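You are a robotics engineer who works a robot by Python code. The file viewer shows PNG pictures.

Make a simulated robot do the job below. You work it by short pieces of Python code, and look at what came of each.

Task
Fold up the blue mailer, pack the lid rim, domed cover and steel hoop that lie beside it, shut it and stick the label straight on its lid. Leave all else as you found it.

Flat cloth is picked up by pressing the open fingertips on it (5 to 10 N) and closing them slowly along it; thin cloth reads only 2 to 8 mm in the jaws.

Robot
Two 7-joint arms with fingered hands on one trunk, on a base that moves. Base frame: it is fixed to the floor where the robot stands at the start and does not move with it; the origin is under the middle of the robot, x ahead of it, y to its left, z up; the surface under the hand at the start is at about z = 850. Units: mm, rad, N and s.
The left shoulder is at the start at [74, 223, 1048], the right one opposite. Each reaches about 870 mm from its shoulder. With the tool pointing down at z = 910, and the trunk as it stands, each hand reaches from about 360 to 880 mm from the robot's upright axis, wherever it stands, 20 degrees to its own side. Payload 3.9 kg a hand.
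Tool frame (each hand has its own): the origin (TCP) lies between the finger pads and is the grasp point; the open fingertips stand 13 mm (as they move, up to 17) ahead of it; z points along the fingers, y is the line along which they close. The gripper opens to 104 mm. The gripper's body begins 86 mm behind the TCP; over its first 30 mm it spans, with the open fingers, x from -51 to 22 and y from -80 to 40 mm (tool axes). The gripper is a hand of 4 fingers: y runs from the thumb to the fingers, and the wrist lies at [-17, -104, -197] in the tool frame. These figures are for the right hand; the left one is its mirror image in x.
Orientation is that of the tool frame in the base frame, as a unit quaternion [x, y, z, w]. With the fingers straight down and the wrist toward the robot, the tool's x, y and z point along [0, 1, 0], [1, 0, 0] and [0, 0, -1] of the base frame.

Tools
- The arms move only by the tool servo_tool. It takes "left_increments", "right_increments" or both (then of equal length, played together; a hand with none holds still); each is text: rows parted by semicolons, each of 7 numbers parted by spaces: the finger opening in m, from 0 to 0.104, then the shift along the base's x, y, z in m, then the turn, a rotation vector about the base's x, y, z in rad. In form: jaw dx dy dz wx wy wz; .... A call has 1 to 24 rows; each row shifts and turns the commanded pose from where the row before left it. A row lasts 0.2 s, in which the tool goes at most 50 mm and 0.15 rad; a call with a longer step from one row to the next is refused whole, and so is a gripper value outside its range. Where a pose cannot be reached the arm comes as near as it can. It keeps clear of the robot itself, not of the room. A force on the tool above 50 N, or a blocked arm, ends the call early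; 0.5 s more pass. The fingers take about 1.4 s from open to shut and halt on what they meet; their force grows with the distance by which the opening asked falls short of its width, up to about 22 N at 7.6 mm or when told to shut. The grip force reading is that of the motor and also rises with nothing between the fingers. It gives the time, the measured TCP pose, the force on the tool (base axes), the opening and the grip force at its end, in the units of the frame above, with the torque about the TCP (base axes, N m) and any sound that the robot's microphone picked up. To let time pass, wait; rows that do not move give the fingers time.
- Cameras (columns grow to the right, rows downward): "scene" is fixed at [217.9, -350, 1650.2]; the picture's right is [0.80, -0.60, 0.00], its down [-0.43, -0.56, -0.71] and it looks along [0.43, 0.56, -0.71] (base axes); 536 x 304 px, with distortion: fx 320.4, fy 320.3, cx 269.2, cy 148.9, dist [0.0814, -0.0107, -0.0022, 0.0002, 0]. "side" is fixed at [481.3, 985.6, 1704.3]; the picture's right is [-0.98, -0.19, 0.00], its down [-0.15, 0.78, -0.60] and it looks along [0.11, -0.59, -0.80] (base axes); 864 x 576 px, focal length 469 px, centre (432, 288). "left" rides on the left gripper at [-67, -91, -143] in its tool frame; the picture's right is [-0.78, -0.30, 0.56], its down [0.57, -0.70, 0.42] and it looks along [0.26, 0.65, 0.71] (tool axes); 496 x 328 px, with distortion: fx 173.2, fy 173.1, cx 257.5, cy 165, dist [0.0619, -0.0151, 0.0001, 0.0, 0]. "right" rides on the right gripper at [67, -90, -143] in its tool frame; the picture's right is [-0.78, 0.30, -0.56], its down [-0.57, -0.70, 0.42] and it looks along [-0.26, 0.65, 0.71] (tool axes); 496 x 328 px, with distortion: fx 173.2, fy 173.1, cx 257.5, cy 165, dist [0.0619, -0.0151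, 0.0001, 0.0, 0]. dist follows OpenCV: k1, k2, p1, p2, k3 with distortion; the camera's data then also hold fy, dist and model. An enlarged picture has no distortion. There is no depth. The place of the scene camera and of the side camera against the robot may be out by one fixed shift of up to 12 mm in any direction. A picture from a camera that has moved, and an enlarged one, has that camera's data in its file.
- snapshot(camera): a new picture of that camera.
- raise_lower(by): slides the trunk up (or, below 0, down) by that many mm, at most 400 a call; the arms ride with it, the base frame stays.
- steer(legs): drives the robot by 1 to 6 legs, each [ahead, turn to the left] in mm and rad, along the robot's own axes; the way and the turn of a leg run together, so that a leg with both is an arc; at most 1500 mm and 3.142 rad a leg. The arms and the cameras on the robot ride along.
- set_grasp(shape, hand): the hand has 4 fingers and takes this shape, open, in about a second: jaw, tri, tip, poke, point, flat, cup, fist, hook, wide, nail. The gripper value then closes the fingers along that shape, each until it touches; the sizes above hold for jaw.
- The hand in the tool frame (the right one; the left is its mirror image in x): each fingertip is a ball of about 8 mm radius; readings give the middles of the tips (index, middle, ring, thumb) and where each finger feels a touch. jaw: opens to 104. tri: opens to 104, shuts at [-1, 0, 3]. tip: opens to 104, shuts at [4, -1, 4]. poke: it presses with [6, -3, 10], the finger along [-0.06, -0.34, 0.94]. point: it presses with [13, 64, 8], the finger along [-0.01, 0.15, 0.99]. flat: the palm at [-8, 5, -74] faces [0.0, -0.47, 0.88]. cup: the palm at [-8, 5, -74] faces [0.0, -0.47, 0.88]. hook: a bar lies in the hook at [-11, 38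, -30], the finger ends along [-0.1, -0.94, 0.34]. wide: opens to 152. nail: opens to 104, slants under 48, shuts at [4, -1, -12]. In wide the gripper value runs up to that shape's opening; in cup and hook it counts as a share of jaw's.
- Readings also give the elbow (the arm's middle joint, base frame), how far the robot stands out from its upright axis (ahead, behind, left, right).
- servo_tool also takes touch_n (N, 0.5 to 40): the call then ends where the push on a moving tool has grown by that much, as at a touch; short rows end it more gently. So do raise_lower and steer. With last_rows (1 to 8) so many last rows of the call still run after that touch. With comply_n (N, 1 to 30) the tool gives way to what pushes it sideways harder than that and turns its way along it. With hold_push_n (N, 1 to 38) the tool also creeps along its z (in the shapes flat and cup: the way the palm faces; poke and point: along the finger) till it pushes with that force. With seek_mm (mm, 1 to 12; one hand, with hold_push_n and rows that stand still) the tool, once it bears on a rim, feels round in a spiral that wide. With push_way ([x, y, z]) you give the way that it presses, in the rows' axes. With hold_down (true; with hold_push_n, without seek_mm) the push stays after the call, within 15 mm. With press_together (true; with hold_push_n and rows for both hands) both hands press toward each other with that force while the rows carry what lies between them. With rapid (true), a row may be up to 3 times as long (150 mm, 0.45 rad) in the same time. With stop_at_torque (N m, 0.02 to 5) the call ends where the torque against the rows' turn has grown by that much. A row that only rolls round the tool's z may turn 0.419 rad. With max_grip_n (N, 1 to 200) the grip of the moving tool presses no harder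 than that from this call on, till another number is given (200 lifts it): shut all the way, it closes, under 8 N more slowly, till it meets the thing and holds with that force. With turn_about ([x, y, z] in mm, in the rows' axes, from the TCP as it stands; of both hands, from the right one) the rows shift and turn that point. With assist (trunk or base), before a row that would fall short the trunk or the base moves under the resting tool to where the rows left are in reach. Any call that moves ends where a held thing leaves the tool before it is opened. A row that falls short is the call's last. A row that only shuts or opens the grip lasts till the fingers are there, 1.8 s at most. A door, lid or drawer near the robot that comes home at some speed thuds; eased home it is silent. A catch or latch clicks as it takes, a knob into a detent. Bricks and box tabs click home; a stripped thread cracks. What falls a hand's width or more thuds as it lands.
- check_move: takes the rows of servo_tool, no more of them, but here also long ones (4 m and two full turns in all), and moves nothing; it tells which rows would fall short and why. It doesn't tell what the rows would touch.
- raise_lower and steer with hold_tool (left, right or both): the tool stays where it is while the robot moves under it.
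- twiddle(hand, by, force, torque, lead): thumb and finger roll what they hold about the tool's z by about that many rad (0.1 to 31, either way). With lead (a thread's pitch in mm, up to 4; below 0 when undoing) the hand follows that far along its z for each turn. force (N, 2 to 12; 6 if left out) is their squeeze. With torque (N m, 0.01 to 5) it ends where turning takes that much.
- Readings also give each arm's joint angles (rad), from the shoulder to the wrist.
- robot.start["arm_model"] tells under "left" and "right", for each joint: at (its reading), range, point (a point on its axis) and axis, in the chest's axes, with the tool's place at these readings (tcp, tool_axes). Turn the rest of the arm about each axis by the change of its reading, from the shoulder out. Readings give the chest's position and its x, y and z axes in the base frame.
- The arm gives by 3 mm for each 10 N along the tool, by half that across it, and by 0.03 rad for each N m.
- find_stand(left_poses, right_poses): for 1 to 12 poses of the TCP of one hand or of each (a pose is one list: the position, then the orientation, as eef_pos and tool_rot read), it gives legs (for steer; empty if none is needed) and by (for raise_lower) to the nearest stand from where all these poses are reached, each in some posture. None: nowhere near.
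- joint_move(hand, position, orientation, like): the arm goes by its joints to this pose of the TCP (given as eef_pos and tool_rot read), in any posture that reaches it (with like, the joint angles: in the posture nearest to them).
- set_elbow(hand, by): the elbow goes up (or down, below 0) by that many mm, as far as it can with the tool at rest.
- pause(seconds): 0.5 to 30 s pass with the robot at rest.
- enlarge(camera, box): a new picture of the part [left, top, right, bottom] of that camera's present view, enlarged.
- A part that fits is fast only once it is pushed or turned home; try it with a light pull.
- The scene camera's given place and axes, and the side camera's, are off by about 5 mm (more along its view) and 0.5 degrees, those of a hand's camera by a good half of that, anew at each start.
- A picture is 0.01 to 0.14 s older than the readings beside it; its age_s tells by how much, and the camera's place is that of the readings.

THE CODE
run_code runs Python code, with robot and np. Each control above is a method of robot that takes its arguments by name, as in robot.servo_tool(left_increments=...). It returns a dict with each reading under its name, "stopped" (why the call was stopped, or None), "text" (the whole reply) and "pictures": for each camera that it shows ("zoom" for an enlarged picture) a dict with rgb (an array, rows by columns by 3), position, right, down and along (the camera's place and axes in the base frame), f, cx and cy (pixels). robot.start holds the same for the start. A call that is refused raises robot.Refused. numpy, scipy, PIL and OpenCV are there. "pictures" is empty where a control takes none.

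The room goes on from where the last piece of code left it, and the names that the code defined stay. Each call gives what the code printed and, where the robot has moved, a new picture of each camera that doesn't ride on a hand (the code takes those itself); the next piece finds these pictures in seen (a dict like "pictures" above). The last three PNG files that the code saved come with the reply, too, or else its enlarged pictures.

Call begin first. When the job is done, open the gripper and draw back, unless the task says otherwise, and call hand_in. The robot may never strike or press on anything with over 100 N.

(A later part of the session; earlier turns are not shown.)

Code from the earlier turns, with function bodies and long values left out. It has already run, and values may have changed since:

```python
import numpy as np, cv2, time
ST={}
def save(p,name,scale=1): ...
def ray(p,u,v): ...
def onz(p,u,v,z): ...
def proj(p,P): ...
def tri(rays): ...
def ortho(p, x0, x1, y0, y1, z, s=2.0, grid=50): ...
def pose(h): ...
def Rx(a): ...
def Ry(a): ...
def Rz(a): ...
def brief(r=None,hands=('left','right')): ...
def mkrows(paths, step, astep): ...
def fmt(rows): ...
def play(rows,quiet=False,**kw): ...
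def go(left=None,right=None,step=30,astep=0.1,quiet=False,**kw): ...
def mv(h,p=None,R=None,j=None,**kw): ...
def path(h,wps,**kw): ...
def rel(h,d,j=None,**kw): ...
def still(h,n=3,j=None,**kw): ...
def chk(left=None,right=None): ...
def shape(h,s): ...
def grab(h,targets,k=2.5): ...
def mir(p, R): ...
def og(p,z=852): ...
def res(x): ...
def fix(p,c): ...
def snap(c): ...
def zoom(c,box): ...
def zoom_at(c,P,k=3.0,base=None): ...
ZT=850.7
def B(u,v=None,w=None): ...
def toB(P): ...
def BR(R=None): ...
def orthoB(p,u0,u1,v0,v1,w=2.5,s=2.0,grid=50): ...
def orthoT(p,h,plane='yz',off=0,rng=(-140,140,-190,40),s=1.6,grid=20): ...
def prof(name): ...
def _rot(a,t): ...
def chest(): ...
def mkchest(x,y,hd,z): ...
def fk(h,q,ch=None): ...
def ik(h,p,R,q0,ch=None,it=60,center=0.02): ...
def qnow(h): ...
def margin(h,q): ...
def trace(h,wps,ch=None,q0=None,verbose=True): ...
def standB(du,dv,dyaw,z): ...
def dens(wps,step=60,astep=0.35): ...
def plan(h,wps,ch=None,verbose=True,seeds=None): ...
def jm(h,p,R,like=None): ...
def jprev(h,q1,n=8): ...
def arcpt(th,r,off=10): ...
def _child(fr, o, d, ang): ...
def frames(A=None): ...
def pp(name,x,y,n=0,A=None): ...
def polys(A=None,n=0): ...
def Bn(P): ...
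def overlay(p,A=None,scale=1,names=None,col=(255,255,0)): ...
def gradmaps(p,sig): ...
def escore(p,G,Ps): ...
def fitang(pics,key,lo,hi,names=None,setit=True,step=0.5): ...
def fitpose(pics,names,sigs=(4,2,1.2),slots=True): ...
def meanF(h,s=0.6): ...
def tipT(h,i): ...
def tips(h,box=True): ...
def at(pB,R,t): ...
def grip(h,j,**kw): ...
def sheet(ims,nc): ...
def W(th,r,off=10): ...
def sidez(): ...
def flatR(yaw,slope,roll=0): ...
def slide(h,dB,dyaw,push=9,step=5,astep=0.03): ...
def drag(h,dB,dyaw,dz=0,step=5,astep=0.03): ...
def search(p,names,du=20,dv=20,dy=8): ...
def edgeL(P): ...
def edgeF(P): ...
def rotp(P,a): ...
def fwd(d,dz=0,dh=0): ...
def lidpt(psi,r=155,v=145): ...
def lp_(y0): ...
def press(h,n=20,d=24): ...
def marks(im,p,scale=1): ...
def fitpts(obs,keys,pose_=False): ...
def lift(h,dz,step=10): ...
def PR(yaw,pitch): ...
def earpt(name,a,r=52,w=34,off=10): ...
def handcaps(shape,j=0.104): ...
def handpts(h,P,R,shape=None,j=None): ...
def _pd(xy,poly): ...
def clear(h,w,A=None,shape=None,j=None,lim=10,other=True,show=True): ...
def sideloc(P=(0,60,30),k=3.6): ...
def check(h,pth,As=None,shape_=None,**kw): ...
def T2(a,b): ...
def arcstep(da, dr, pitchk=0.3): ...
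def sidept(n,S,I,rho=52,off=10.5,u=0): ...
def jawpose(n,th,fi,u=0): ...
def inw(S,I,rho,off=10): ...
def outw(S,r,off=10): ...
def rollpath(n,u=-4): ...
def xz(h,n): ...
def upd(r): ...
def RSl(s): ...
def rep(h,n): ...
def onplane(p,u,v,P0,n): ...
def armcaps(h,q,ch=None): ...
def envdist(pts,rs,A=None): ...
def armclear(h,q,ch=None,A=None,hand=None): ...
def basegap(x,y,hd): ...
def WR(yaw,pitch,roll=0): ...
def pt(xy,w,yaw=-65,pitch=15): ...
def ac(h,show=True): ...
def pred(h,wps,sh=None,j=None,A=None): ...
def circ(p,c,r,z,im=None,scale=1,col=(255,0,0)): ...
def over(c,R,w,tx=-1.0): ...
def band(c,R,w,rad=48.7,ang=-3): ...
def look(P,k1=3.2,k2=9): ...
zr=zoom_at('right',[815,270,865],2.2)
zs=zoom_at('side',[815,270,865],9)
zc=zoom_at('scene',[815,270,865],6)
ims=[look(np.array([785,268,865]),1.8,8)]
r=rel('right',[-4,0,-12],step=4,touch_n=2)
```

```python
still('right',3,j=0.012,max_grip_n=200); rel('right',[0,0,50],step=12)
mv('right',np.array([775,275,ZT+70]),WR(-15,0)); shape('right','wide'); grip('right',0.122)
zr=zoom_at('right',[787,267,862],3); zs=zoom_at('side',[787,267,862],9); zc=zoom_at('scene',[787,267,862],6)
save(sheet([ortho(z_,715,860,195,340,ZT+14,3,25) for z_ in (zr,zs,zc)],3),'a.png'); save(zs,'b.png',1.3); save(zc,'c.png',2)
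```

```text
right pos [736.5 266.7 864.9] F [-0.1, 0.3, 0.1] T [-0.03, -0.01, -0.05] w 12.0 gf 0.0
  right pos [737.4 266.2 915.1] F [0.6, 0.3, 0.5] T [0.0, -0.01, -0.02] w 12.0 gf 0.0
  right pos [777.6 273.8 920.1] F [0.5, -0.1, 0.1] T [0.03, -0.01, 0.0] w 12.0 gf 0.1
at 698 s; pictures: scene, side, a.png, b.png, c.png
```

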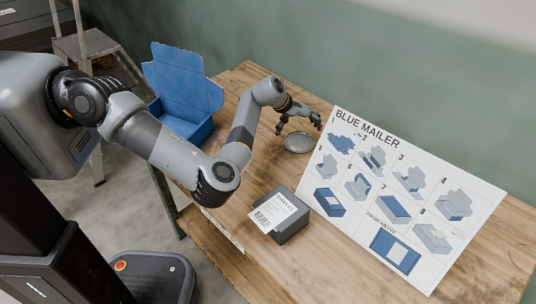

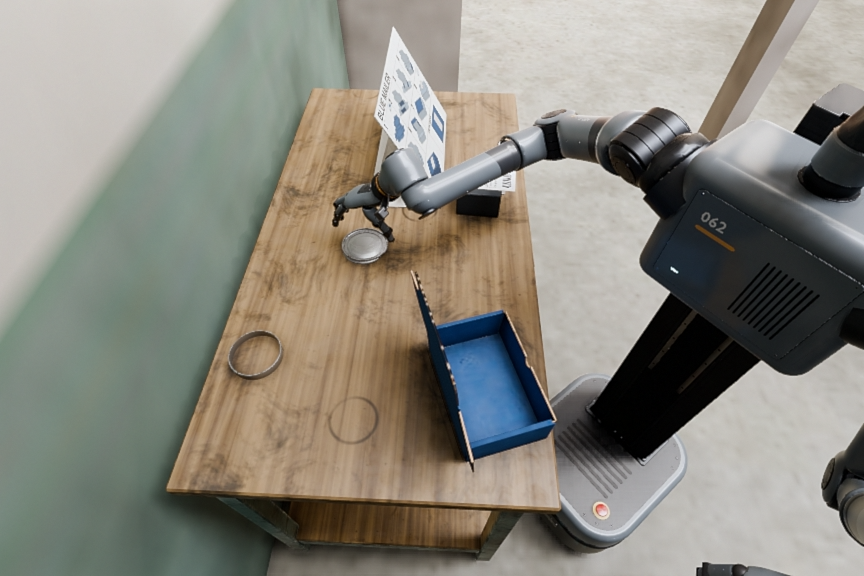

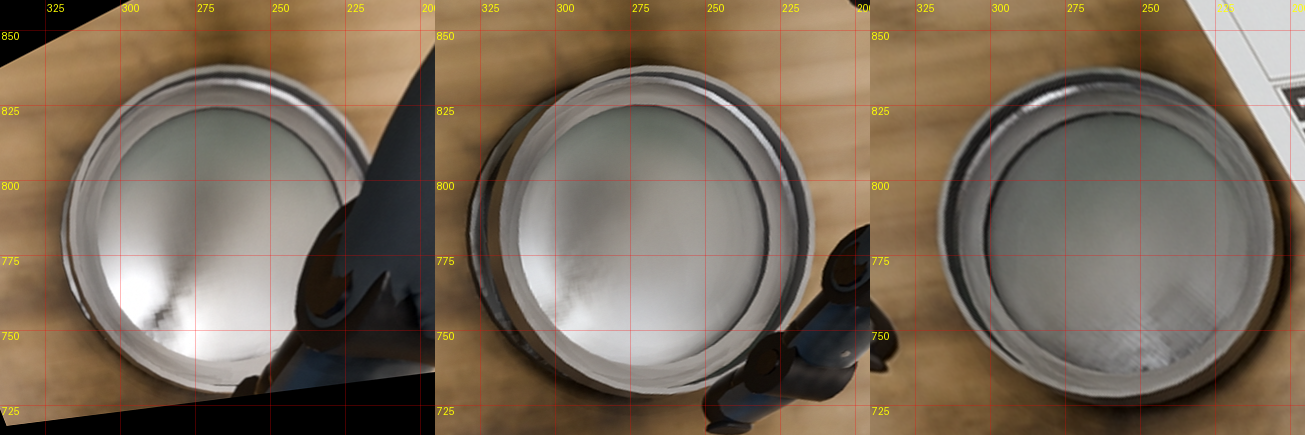

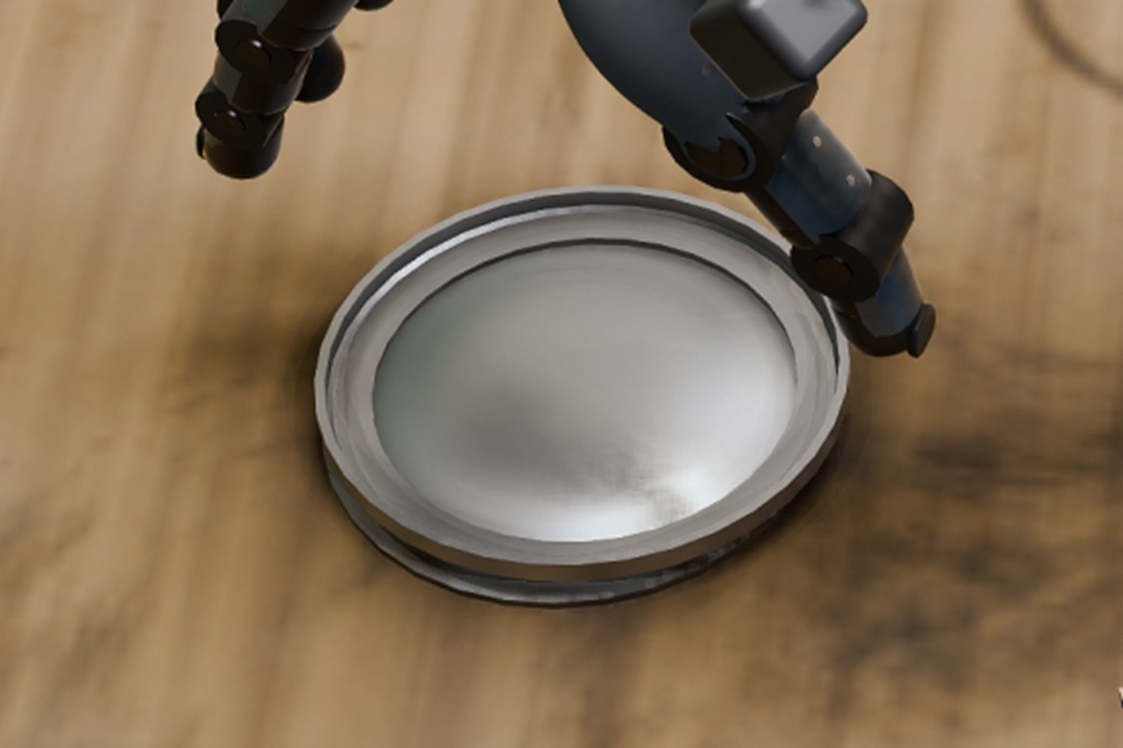

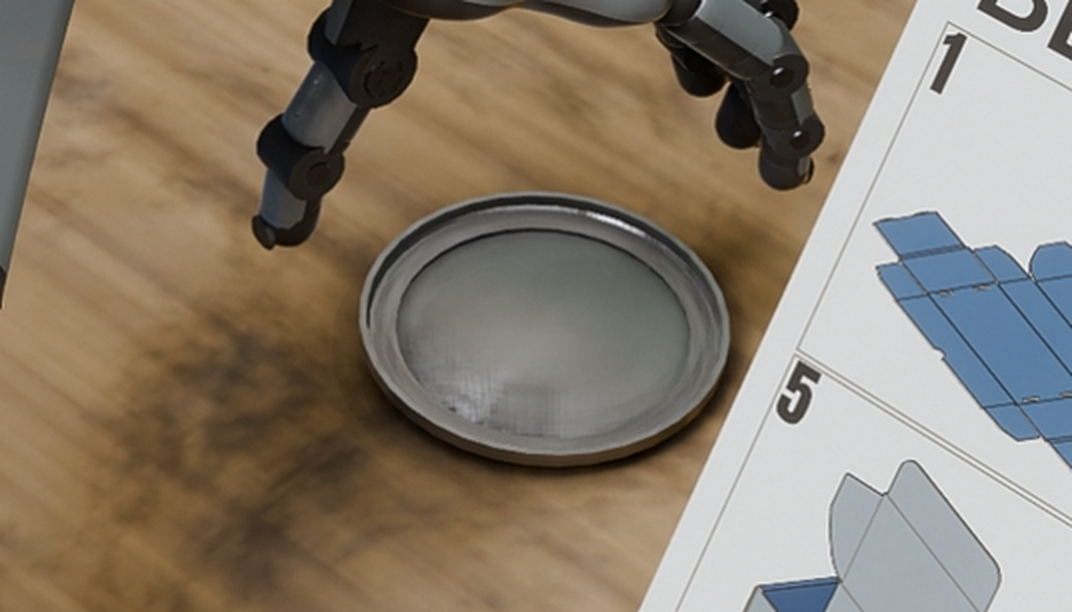

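```python
c=np.array([783.7,264.,0]); R=WR(-8,0.5)
mv('right',*over(c,R,30,-4)); mv('right',*over(c,R,16,-4),step=8); print(pose('right')[0]-over(c,R,16,-4)[0])
r=rel('right',[0,0,-14],step=3,touch_n=2.5); print(tips('right',False)[:,2]-ZT, r.get('right_touch'))
r=rel('right',[0,0,2.5],quiet=True)
r=play({'right':[[0,0,0,0,0,0,0]]*4},max_grip_n=8); print(tips('right',False)[:,2]-ZT, r.get('right_touch'),ST['right_fingertips'])
ims=[look(np.array([785,268,865]),1.8,8)]
r=rel('right',[0,0,18],step=6); print(r.get('right_touch'),ST['right_fingertips']); print(meanF('right',1.5))
ims.append(look(np.array([785,268,875]),1.8,8))
save(np.vstack(ims),'a.png')
```

```text
right pos [782.  268.2 881.8] F [0.6, 0.6, 0.4] T [0.0, 0.02, -0.01] w 122.5 gf 0.1
  right pos [784.4 268.1 866.4] F [-0.3, -0.2, 0.2] T [0.0, 0.05, 0.02] w 122.5 gf 0.1
[ 0.1  0.1 -0.3]
STOPPED: stopped in row 5 (right hand): the force on the tool changed by as much as was asked; the commanded pose now lies on the row's line, as far along as the tool got
  * stopped in row 5 (right hand) : the force on the tool changed by as much as was asked; the commanded pose now lies on the row's line, as far along as the tool got
  right pos [782.6 268.3 856.6] F [-0.5, -0.1, 0.2] T [-0.03, -0.07, 0.0] w 123.0 gf 0.1
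[ 9.8  8.4 12.3  8.7] [None, [-7.7, 73.1, 8.1], None, None]
  right pos [783.5 268.3 862.2] F [1.5, 0.5, 4.7] T [-0.07, -0.07, 0.0] w 96.8 gf 8.1
[ 6.9  9.2 12.8 12. ] [None, [-8.8, 42.8, 11.3], None, [3.1, -77.2, 2.6]] [[11.2, 51.0, 5.4], [-10.7, 42.7, 3.0], [-32.9, 45.1, -0.4], [-1.0, -68.7, -1.6]]
  right pos [784.8 266.6 875.4] F [0.0, -0.2, 0.1] T [-0.01, 0.02, 0.02] w 84.9 gf 0.0
None [[10.7, 45.6, 4.0], [-11.6, 31.9, 3.3], [-33.5, 35.6, 0.2], [-0.5, -60.0, 1.4]]
(array([0.4, 0. , 0.2]), [[10.1, 23.2, 12.4], None, None, None])
at 713 s; pictures: scene, side, a.png
```

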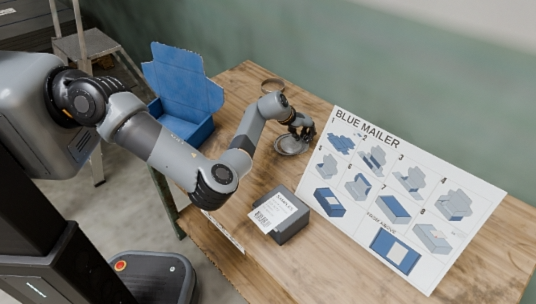

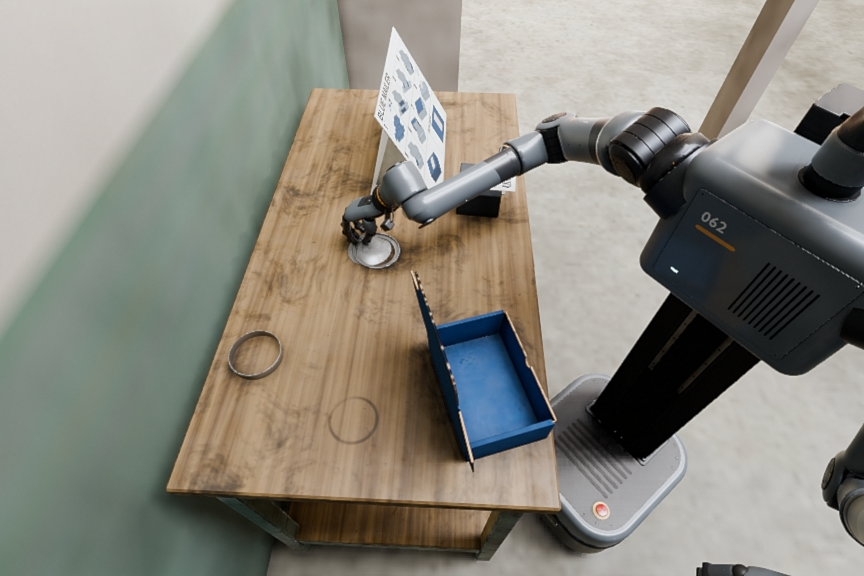

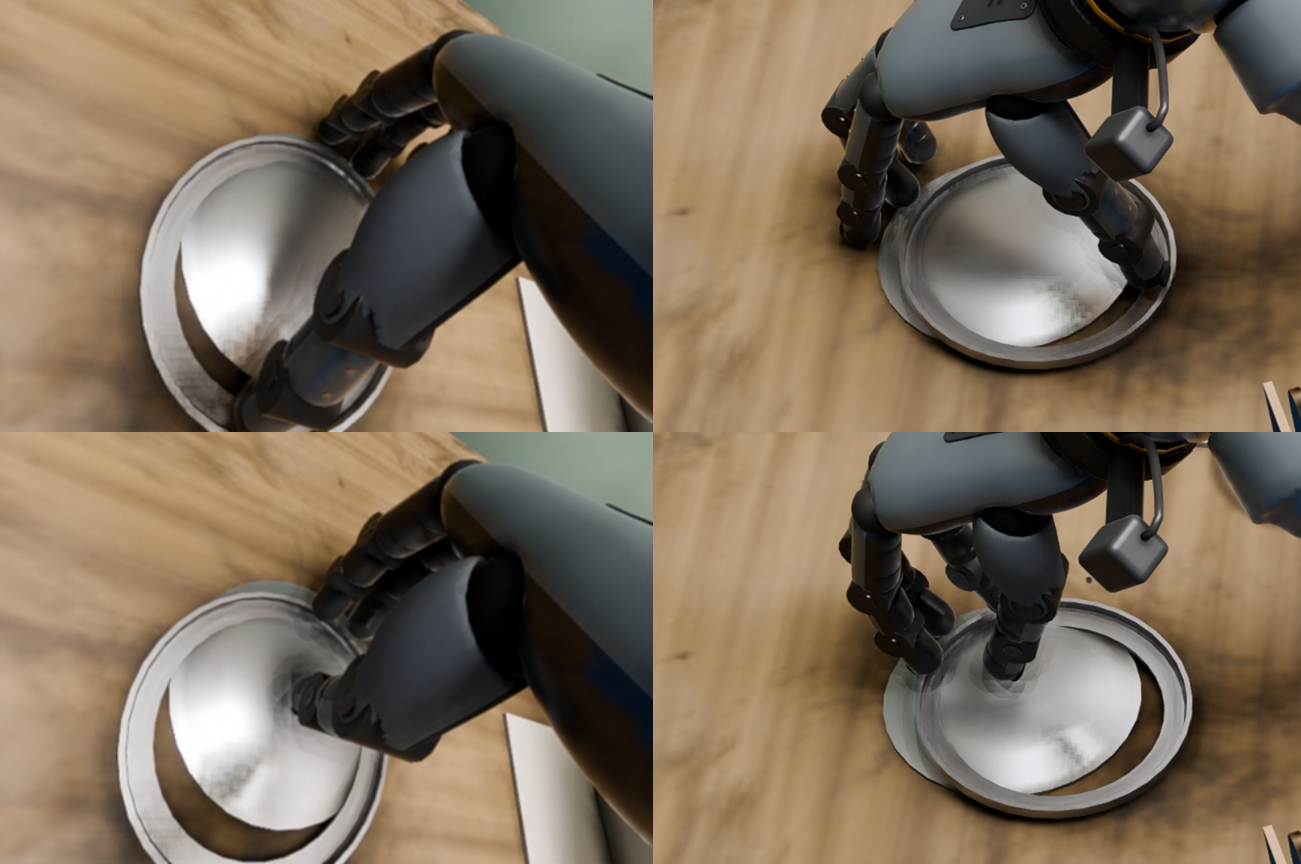

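```python
still('right',2,j=0.055,max_grip_n=200); rel('right',[0,0,50],step=15); shape('right','point')
zs=zoom_at('side',[770,272,862],8); zc=zoom_at('scene',[770,272,862],6)
save(sheet([ortho(z_,680,860,195,355,ZT+7,3.5,25) for z_ in (zs,zc)],2),'a.png')
print(ST['robot x, y, heading'],ST['chest position'])
# stands for the edge work
for ax,ay,hd,z in ((-100,350,10,1200),(-80,400,15,1200),(-60,380,20,1220),(-100,380,20,1220)):
    ch=mkchest(ax,ay,hd,z); print(ax,ay,hd,z)
    q=np.array([0.4,0.6,-0.3,1.6,0,-1.5,1.2])
    for w in (pt((720,280),8,-10),pt((560,270),8,-10),pt((360,260),8,-10,0),(np.array([345,255,ZT-5]),WR(8,0)),(np.array([345,255,ZT+150]),WR(30,0)),(B(-15,-40,150),PR(55,0)),(B(-15,-40,15),PR(55,0))):
        q,e,pts=ik('right',w[0],w[1],q,ch,it=100)
        print('  %.0f'%e,np.round(q,2).tolist(),'m %.2f'%margin('right',q).min(),{k:v for k,v in armclear('right',q,ch).items() if v<70})
```

```text
right pos [785.4 267.8 876.2] F [-0.2, 0.4, 0.3] T [0.03, -0.01, -0.02] w 53.8 gf 0.1
  right pos [783.3 266.5 925.2] F [-0.3, 0.5, 0.4] T [0.0, 0.01, -0.03] w 53.8 gf 0.1
[48.6, 415.8, 0.85] [53.0, 415.1, 1241.5]
-100 350 10 1200
  0 [0.62, 0.42, -0.66, 1.26, -0.11, -1.06, 1.17] m 0.83 {'table': 69}
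  0 [0.19, 0.53, -0.68, 1.89, -0.3, -1.31, 1.22] m 0.62 {}
  0 [-0.23, 0.53, -0.75, 2.43, -0.38, -1.63, 1.11] m 0.08 {}
  0 [-0.17, 0.63, -0.6, 2.37, -0.07, -1.39, 0.84] m 0.14 {}
  7 [0.11, -0.37, -0.17, 2.48, -0.24, -1.98, -0.39] m 0.03 {}
  1 [0.83, -0.13, -0.27, 1.5, 0.59, -1.68, -0.45] m 0.28 {}
  0 [0.68, 0.02, -0.5, 1.39, 0.69, -1.35, -0.49] m 0.42 {'box': 48}
-80 400 15 1200
  0 [0.38, 0.59, -0.49, 1.51, -0.1, -1.08, 1.12] m 0.93 {}
  0 [-0.07, 0.65, -0.49, 2.07, -0.3, -1.24, 1.2] m 0.45 {}
  12 [-0.82, -0.37, -0.52, 2.48, -0.7, -1.18, 0.25] m 0.03 {}
  0 [-0.55, -0.02, -0.26, 2.47, -0.2, -1.31, 0.13] m 0.04 {}
  67 [0.15, -0.37, 0.1, 2.48, -0.21, -1.98, -0.52] m 0.03 {}
  1 [0.64, -0.06, -0.18, 1.8, 0.56, -1.84, -0.46] m 0.16 {}
  0 [0.45, 0.11, -0.39, 1.7, 0.65, -1.48, -0.5] m 0.52 {'box': 48}
-60 380 20 1220
  0 [0.24, 0.61, -0.45, 1.6, -0.16, -1.1, 1.19] m 0.91 {'table': 69}
  0 [-0.2, 0.64, -0.47, 2.1, -0.4, -1.24, 1.28] m 0.41 {}
  16 [-1.12, -0.37, -0.63, 2.48, -0.8, -0.93, 0.39] m 0.03 {}
  1 [-0.74, -0.13, -0.3, 2.48, -0.29, -1.17, 0.11] m 0.03 {}
  98 [0.09, -0.37, 0.1, 2.48, -0.25, -1.98, -0.49] m 0.03 {}
  1 [0.52, -0.07, -0.19, 1.9, 0.49, -1.84, -0.44] m 0.17 {}
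  0 [0.34, 0.12, -0.37, 1.78, 0.58, -1.45, -0.48] m 0.52 {'box': 48}
-100 380 20 1220
  0 [0.35, 0.6, -0.46, 1.44, -0.12, -1.04, 1.17] m 0.97 {'table': 69}
  0 [-0.09, 0.65, -0.45, 2.0, -0.32, -1.22, 1.26] m 0.51 {}
  0 [-0.68, 0.19, -0.46, 2.48, -0.53, -1.33, 0.79] m 0.03 {}
  0 [-0.55, 0.35, -0.28, 2.42, -0.13, -1.24, 0.53] m 0.09 {}
  53 [0.16, -0.37, 0.2, 2.48, -0.19, -1.98, -0.53] m 0.03 {}
  1 [0.62, -0.07, -0.1, 1.75, 0.5, -1.81, -0.52] m 0.20 {}
  0 [0.43, 0.09, -0.29, 1.63, 0.6, -1.45, -0.56] m 0.49 {'box': 48}
at 719 s; pictures: scene, side, a.png
```

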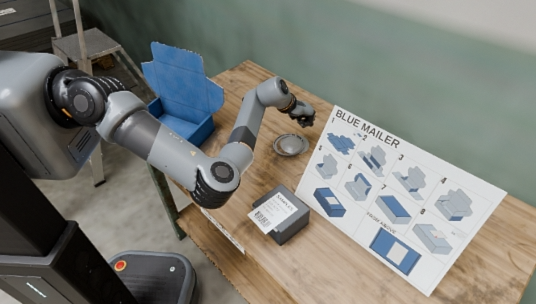

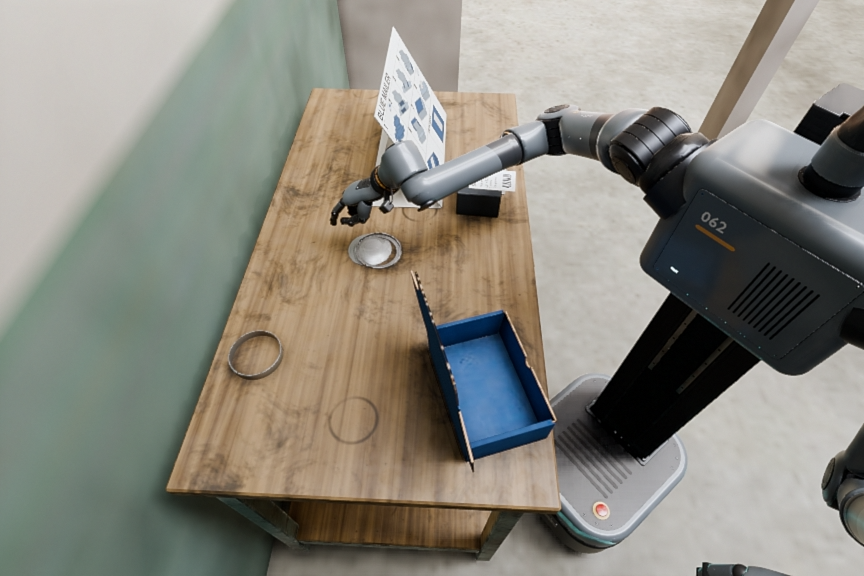

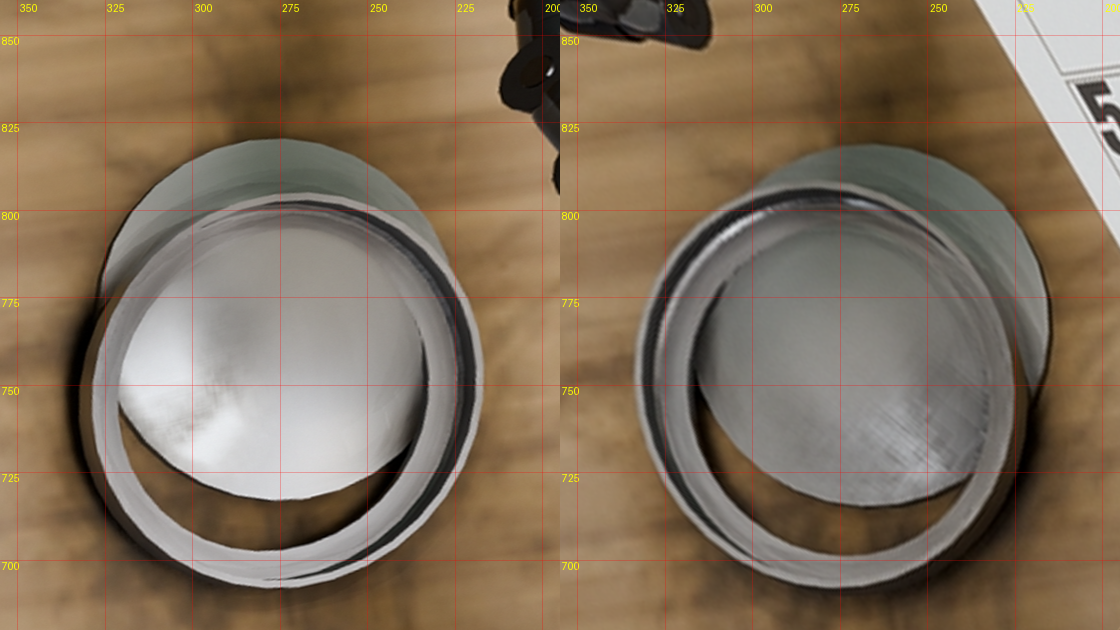

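```python
w=pt((708,276),50,-10,12); pred('right',[w]); mv('right',*w)
r=upd(robot.steer(legs=[[0,-0.3],[-150,0]],hold_tool='right')); brief(r); print(ST['robot x, y, heading']); ac('right'); ac('left')
r=upd(robot.steer(legs=[[0,-0.37],[-50,0]],hold_tool='right')); brief(r); print(ST['robot x, y, heading']); ac('right'); ac('left')
```

```text
0 [-0.77, 0.33, 0.26, 2.3, -0.2, -1.07, 1.02] {'card': 183, 'strut': 277, 'disp': 138, 'wall': 519, 'table': 127, 'box': 111, 'h_card': 123, 'h_strut': 211, 'h_wall': 390}
  right pos [645.  276.5 889.2] F [-0.2, -0.3, -0.1] T [0.04, 0.0, -0.02] w 0.0 gf 0.0
  left pos [ 124.3  759.  1003.3] F [0.3, -0.4, -0.2] T [-0.02, -0.01, 0.01] w 54.3 gf 0.0
  right pos [649.3 276.1 888.9] F [-0.3, 0.3, 0.3] T [0.01, 0.01, 0.01] w 0.0 gf 0.0
[-74.1, 338.7, 0.55]
   right q [0.09, 0.7, -0.26, 1.76, -0.07, -1.24, 1.18] elbow [244.8, 60.9, 1018.5] {'card': 183, 'strut': 277, 'disp': 95, 'wall': 514, 'table': 120, 'box': 114, 'h_card': 124, 'h_strut': 212, 'h_wall': 386}
   left q [-0.04, 0.29, 0.26, 2.51, 0.99, -2.0, -0.52] elbow [-162.8, 652.3, 966.8] {'card': 892, 'strut': 985, 'disp': 739, 'wall': 914, 'table': 346, 'box': 336, 'h_card': 789, 'h_strut': 885, 'h_wall': 842}
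  left pos [ 210.7  652.8 1003.9] F [-0.8, 0.0, 0.6] T [0.03, 0.02, -0.01] w 54.3 gf 0.1
  right pos [647.1 276.2 889.1] F [0.3, -0.5, -0.5] T [0.01, 0.0, 0.0] w 0.0 gf 0.0
[-123.3, 329.9, 0.191]
   right q [0.68, 0.35, -0.6, 1.17, -0.08, -1.08, 1.1] elbow [209.8, 105.0, 1043.7] {'card': 183, 'strut': 277, 'disp': 131, 'wall': 515, 'table': 125, 'box': 111, 'h_card': 125, 'h_strut': 213, 'h_wall': 389}
   left q [-0.04, 0.29, 0.26, 2.5, 0.99, -1.99, -0.52] elbow [-91.6, 652.4, 967.6] {'card': 769, 'strut': 863, 'disp': 662, 'wall': 822, 'table': 293, 'box': 240, 'h_card': 650, 'h_strut': 745, 'h_wall': 774}
at 731 s; pictures: scene, side
```

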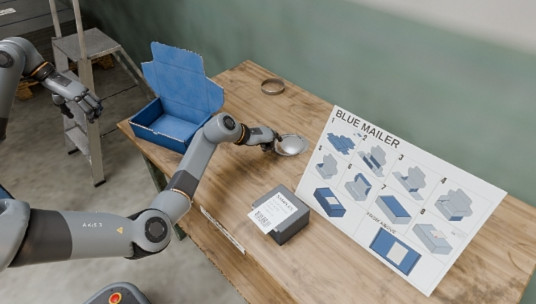

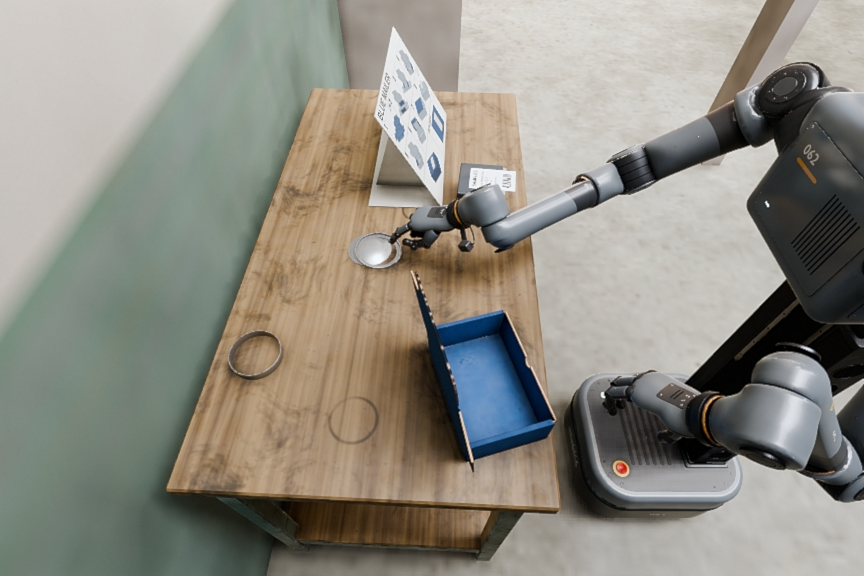

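```python
mv('right',*pt((709,276),22,-10,5),step=12)
r=rel('right',[0,0,-18],step=3,touch_n=2); print(tips('right',False)[0], r.get('right_touch'))
t=tips('right',False)[0]
rel('right',[0,0,max(0.5,ZT+8.5-t[2])],quiet=True)
r=rel('right',[-60,-3,0],step=7,touch_n=5); print(tips('right',False)[0], r.get('right_touch'))
ims=[look(np.array([720,272,860]),1.8,6)]
r=rel('right',[-80,-4,0],step=10,touch_n=5); print(tips('right',False)[0], r.get('right_touch'))
ims.append(look(np.array([660,268,860]),1.8,5))
save(np.vstack(ims),'a.png')
```

```text
right pos [646.  273.2 866.2] F [-0.5, 0.1, -0.4] T [0.02, 0.0, -0.01] w 0.0 gf 0.0
STOPPED: stopped in row 6 (right hand): the force on the tool changed by as much as was asked; the commanded pose now lies on the row's line, as far along as the tool got
  * stopped in row 6 (right hand) : the force on the tool changed by as much as was asked; the commanded pose now lies on the row's line, as far along as the tool got
  right pos [648.1 274.7 850.9] F [0.1, 0.1, 1.0] T [0.02, -0.04, 0.03] w 0.0 gf 0.1
[712.6 276.6 856.7] [[13.2, 62.9, 5.8], None, None, None]
  right pos [586.1 271.4 853.6] F [0.6, -0.2, 1.5] T [0.01, -0.08, 0.02] w 0.0 gf 0.1
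[650.9 273.2 859. ] [[12.5, 60.9, 4.2], None, None, None]
  right pos [506.9 268.5 852.1] F [0.5, 0.6, 2.4] T [0.01, -0.13, -0.02] w 0.0 gf 0.0
[570.8 270.4 857.4] [[12.9, 60.9, 4.6], None, None, None]
at 741 s; pictures: scene, side, a.png
```

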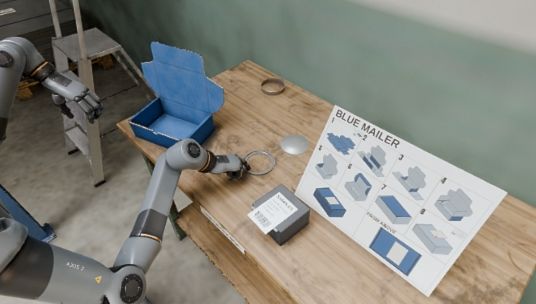

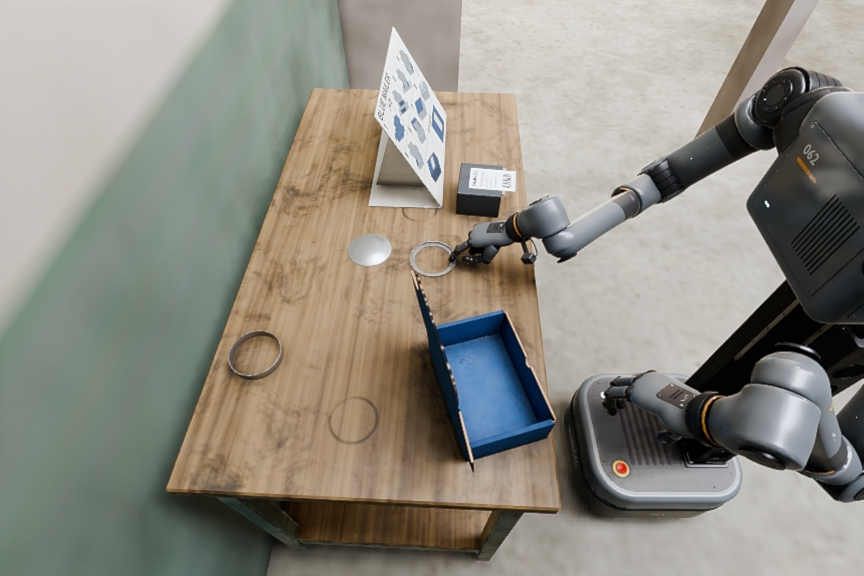

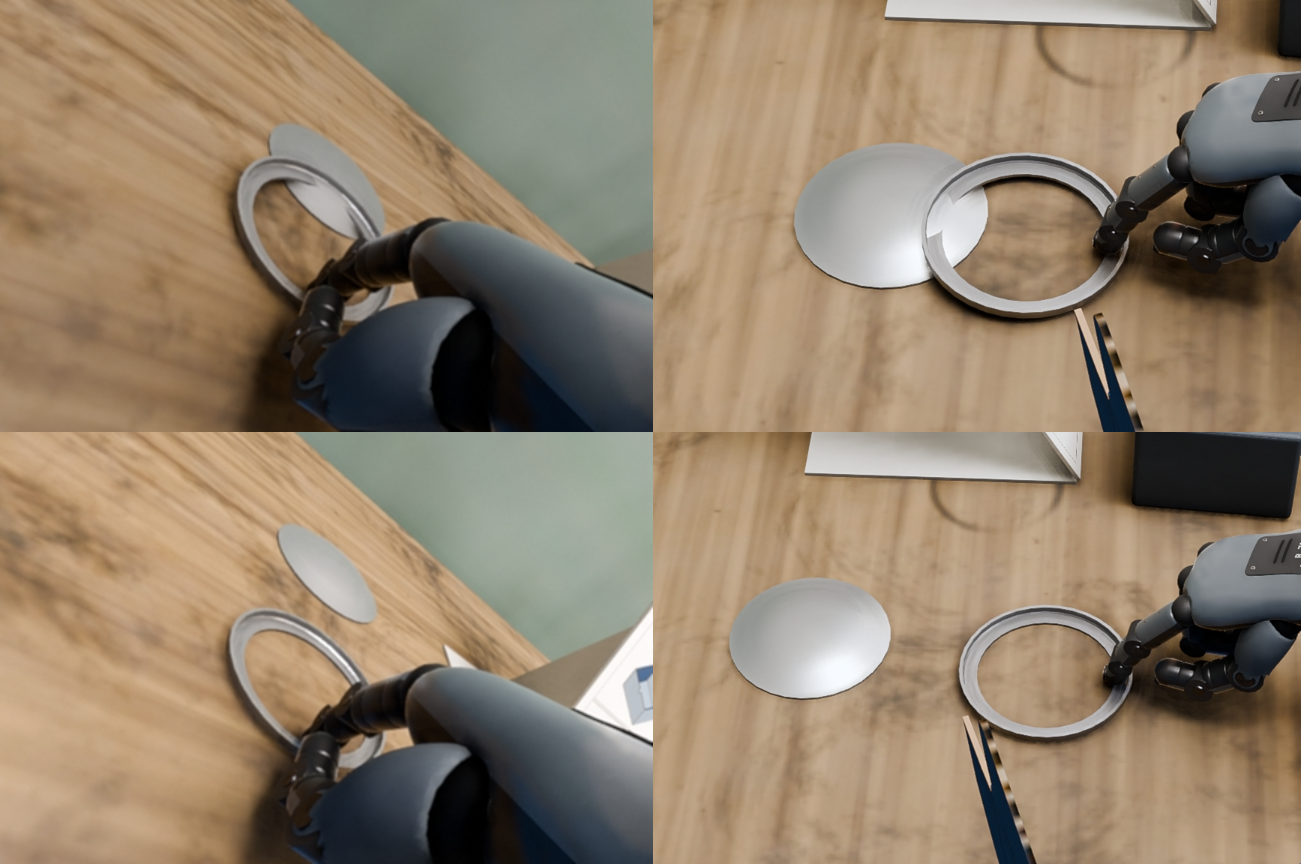

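```python
rel('right',[0,0,1.0],quiet=True)
for d in ([-90,-5,0],[-92,-5,0]):
    r=rel('right',d,step=12,touch_n=5); print(tips('right',False)[0], r.get('right_touch')); ac('right')
rel('right',[6,0,3],quiet=True); rel('right',[0,0,35],step=15); 
mv('right',*pt((505,260),45,0,5)); ac('right')
zs=zoom_at('side',[420,262,855],7); zc=zoom_at('scene',[420,262,855],6); zr=zoom_at('right',[420,262,855],1.5)
save(sheet([ortho(z_,340,510,185,335,ZT+2,3,25) for z_ in (zs,zc,zr)],3),'a.png')
```

```text
right pos [417.1 261.1 853.4] F [-0.1, 0.1, 0.6] T [0.0, -0.03, 0.02] w 95.9 gf 0.1
[481.  263.1 858.5] [[10.9, 57.1, 2.4], None, None, None]
   right q [0.08, 0.45, -0.66, 1.97, -0.26, -1.41, 1.14] elbow [54.8, 27.7, 977.4] {'card': 321, 'strut': 406, 'disp': 163, 'wall': 731, 'table': 113, 'box': 179, 'h_card': 208, 'h_strut': 306, 'h_wall': 618}
  right pos [323.2 257.1 852.4] F [-0.3, -0.3, 0.5] T [0.0, -0.03, 0.02] w 95.9 gf 0.0
[387.1 259.1 857.5] [[11.6, 58.6, 4.1], None, None, None]
   right q [-0.15, 0.5, -0.77, 2.19, -0.44, -1.46, 1.21] elbow [-14.7, 1.9, 977.7] {'card': 399, 'strut': 481, 'disp': 224, 'wall': 825, 'table': 161, 'box': 239, 'h_card': 278, 'h_strut': 371, 'h_wall': 711}
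  right pos [327.9 258.5 891.7] F [0.0, 0.1, 0.2] T [-0.01, -0.01, 0.0] w 0.2 gf 0.1
  right pos [447.1 246.3 891.3] F [-1.0, -0.2, 0.2] T [0.0, -0.01, -0.04] w 0.2 gf 0.0
   right q [0.13, 0.53, -0.56, 2.03, -0.05, -1.35, 0.93] elbow [76.0, 3.6, 992.5] {'card': 299, 'strut': 380, 'disp': 144, 'wall': 703, 'table': 145, 'box': 206, 'h_card': 191, 'h_strut': 287, 'h_wall': 590}
at 753 s; pictures: scene, side, a.png
```

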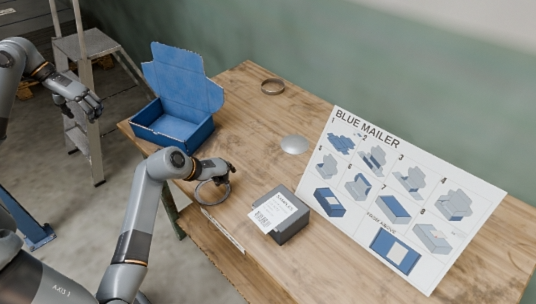

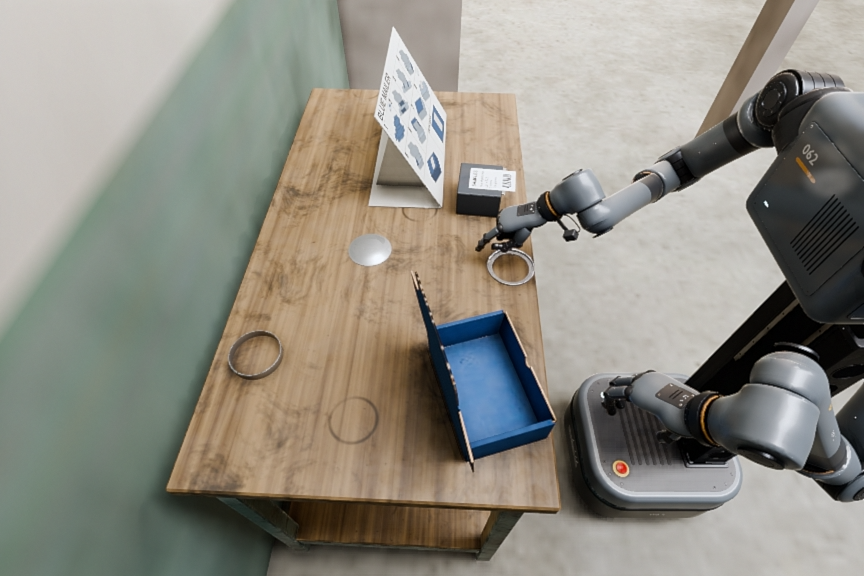

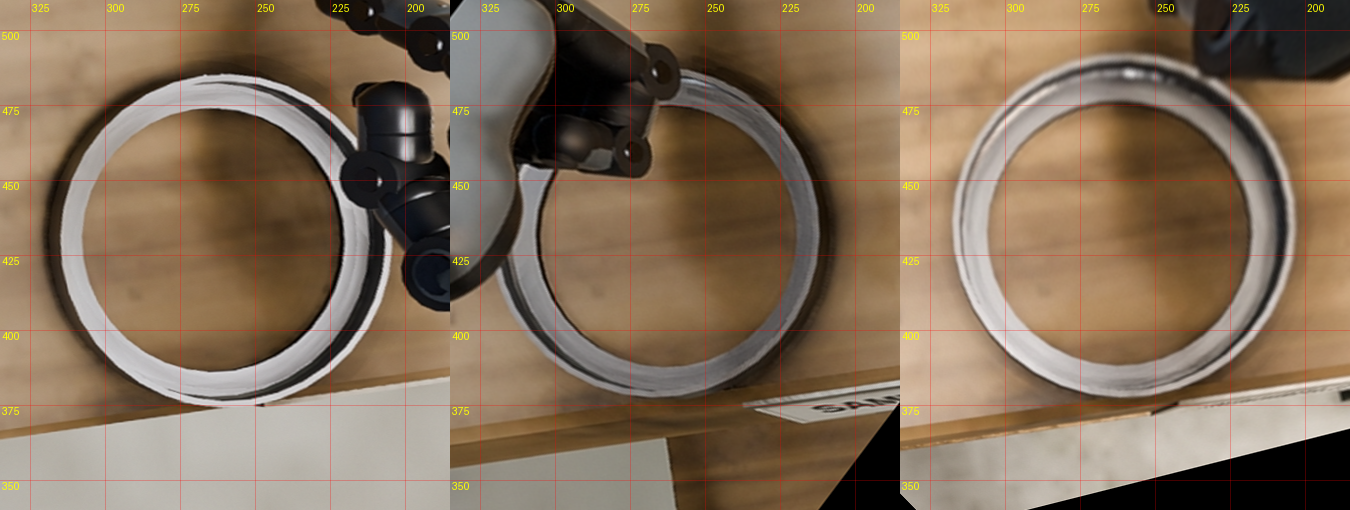

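```python
nT=np.array([0.9905,0.1375,0]); mT=np.array([-0.1375,0.9905,0]); E0=np.array([375.5,263,ZT])
mv('right',*pt((428,290),30,0,5)); mv('right',*pt((428,290),9.5,0,5),step=6,touch_n=2); print(tips('right',False)[0])
r=rel('right',mT*64,step=8,touch_n=4); print(tips('right',False)[0], r.get('right_touch'))
rel('right',-mT*6+[0,0,3],quiet=True); rel('right',[0,0,30],step=15,quiet=True)
mv('right',*pt((505,318),35,5,5))
def fitcirc(p,c0,r0,z,rr=6,sign=None,show=None):
    "edge fit of a circle on a level plane"
    g=np.log(p['rgb'].astype(np.float32).mean(2)+10); c=np.array(c0[:2],float); a=np.linspace(0,2*np.pi,72,endpoint=False)
    col=np.log(p['rgb'].astype(np.float32)+10); sat=col[...,0]-col[...,2]
    for it in range(3):
        rs=np.arange(r0-rr,r0+rr,0.25); X=c[0]+np.outer(np.cos(a),rs); Y=c[1]+np.outer(np.sin(a),rs)
        uv=proj(p,np.stack([X.ravel(),Y.ravel(),np.full(X.size,z)],1)).astype(np.float32)
        s=cv2.remap(sat,uv[:,0].reshape(X.shape),uv[:,1].reshape(X.shape),cv2.INTER_LINEAR); d=np.gradient(cv2.GaussianBlur(s,(7,1),1.5),axis=1)*(sign or 1)
        k=d.argmax(1); w=d.max(1); re=rs[k]; ok=w>0.4*np.percentile(w,70)
        for _ in range(4):
            A=np.stack([np.cos(a),np.sin(a),np.ones_like(a)],1); x=np.linalg.lstsq(A[ok],re[ok],rcond=None)[0]; e=np.abs(A@x-re); ok=ok&(e<max(0.6,2*np.median(e[ok])))
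        c+=x[:2]; r0=x[2]; rr=max(3,rr*0.6)
    return c,round(float(r0),1),int(ok.sum())
zs=zoom_at('side',[420,305,855],7); zc=zoom_at('scene',[420,305,855],6); zr=zoom_at('right',[420,305,855],1.5)
for z_ in (zs,zc,zr): print(fitcirc(z_,(426,308),43,ZT+1.5,7,-1))
save(sheet([ortho(z_,340,510,235,385,ZT+1,3,25) for z_ in (zs,zc,zr)],3),'a.png')
```

```text
right pos [366.4 280.  874.5] F [-0.1, 0.9, -0.7] T [-0.01, 0.04, 0.0] w 0.2 gf 0.1
  right pos [365.2 274.2 854.9] F [-0.3, -0.1, -0.6] T [-0.02, 0.0, 0.03] w 0.2 gf 0.0
[428.  287.5 860.5]
  right pos [356.8 336.7 856.9] F [0.3, -0.3, 1.5] T [0.01, -0.05, 0.01] w 96.1 gf 0.0
[419.6 350.  862.6] [[13.6, 61.4, 6.2], None, None, None]
  right pos [444.9 302.3 882.1] F [-1.0, 0.5, 0.1] T [0.0, 0.0, -0.02] w 96.1 gf 0.2
(array([424.7, 302.3]), 43.6, 54)
(array([425.8, 301.5]), 43.4, 66)
(array([425.9, 300.5]), 43.8, 72)
at 761 s; pictures: scene, side, a.png
```

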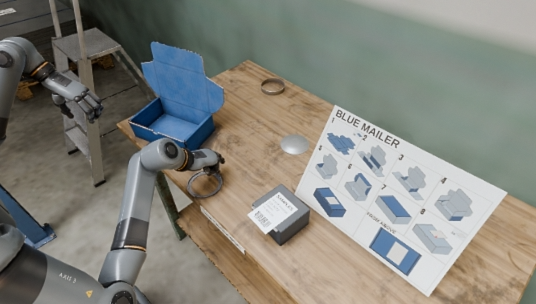

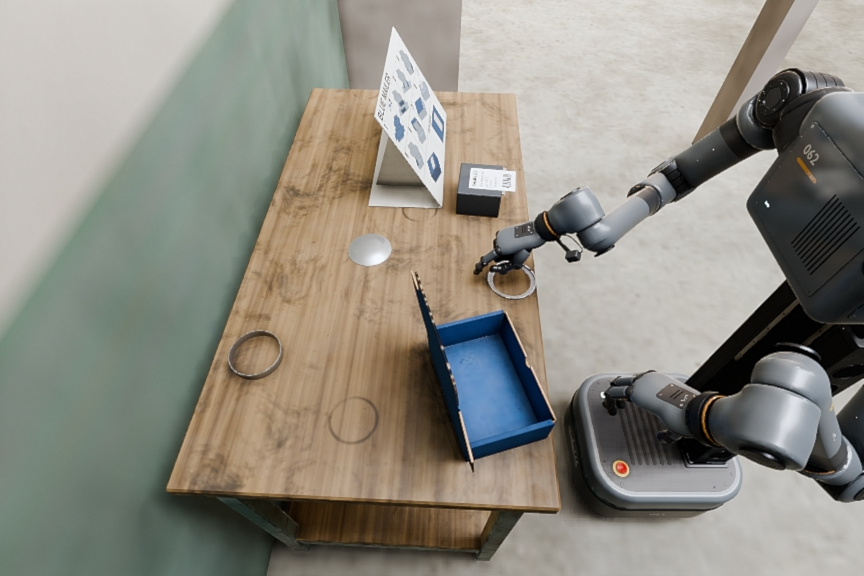

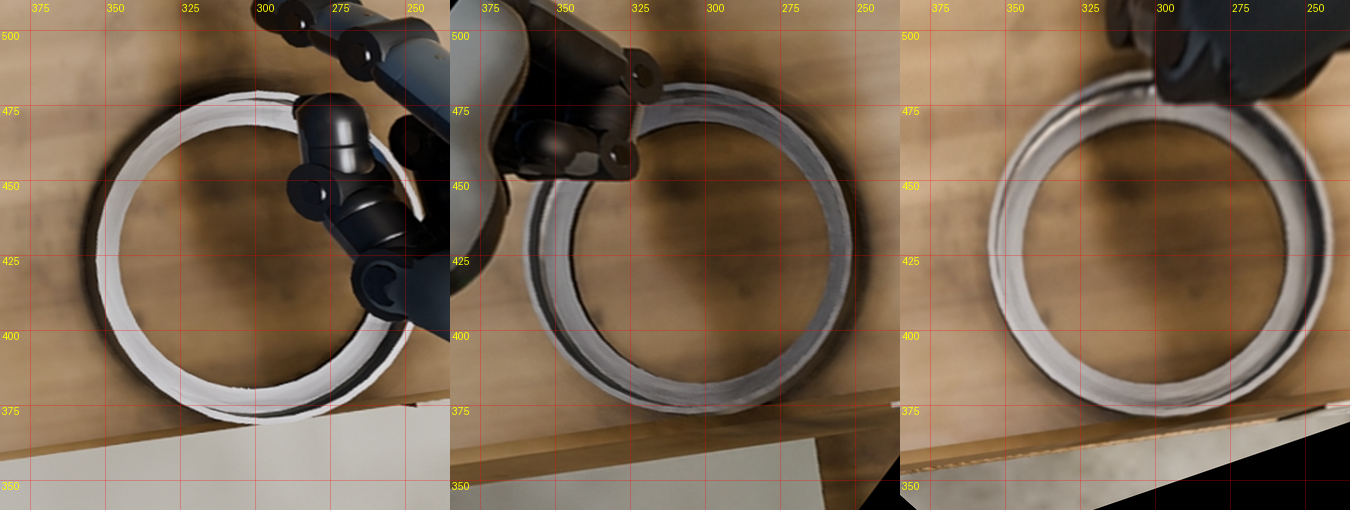

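```python
c=np.array([425.6,301.3,0]); E0=np.array([369.8,300,ZT])
print('inside now',(c-E0)@nT)
mv('right',*pt(c+nT*69,20,5,3),step=10); r=rel('right',[0,0,-16],step=3,touch_n=2); t=tips('right',False)[0]; print(t,(t-c)@nT,(t-c)@mT)
rel('right',[0,0,1.2]-mT*((t-c)@mT),quiet=True)
t=tips('right',False)[0]; d=(t-E0)@nT-(25+60.4); print(d)
r=rel('right',-nT*d,step=5); t=tips('right',False)[0]; print(t,r.get('right_touch'))
zs=zoom_at('side',[395,300,855],7); zc=zoom_at('scene',[395,300,855],6); zr=zoom_at('right',[395,300,855],1.5)
save(sheet([ortho(z_,310,480,225,375,ZT+1,3,25) for z_ in (zs,zc,zr)],3),'a.png')
```

```text
inside now 55.448650000000015
  right pos [434.4 292.6 865.6] F [0.4, 0.2, -0.1] T [0.01, -0.01, -0.04] w 96.1 gf 0.0
STOPPED: stopped in row 6 (right hand): the force on the tool changed by as much as was asked; the commanded pose now lies on the row's line, as far along as the tool got
  * stopped in row 6 (right hand) : the force on the tool changed by as much as was asked; the commanded pose now lies on the row's line, as far along as the tool got
  right pos [434.4 291.3 852.3] F [0.2, -0.2, 1.0] T [-0.04, -0.06, -0.02] w 96.1 gf 0.0
[496.4 310.3 855.7] 71.3726854981428 -0.8547170190232648
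41.421335498142824
  right pos [392.4 286.3 853.6] F [0.4, -0.3, -0.2] T [0.05, -0.05, -0.03] w 96.1 gf 0.0
[454.4 305.3 857. ] [[12.3, 58.8, 2.0], None, None, None]
at 766 s; pictures: scene, side, a.png
```

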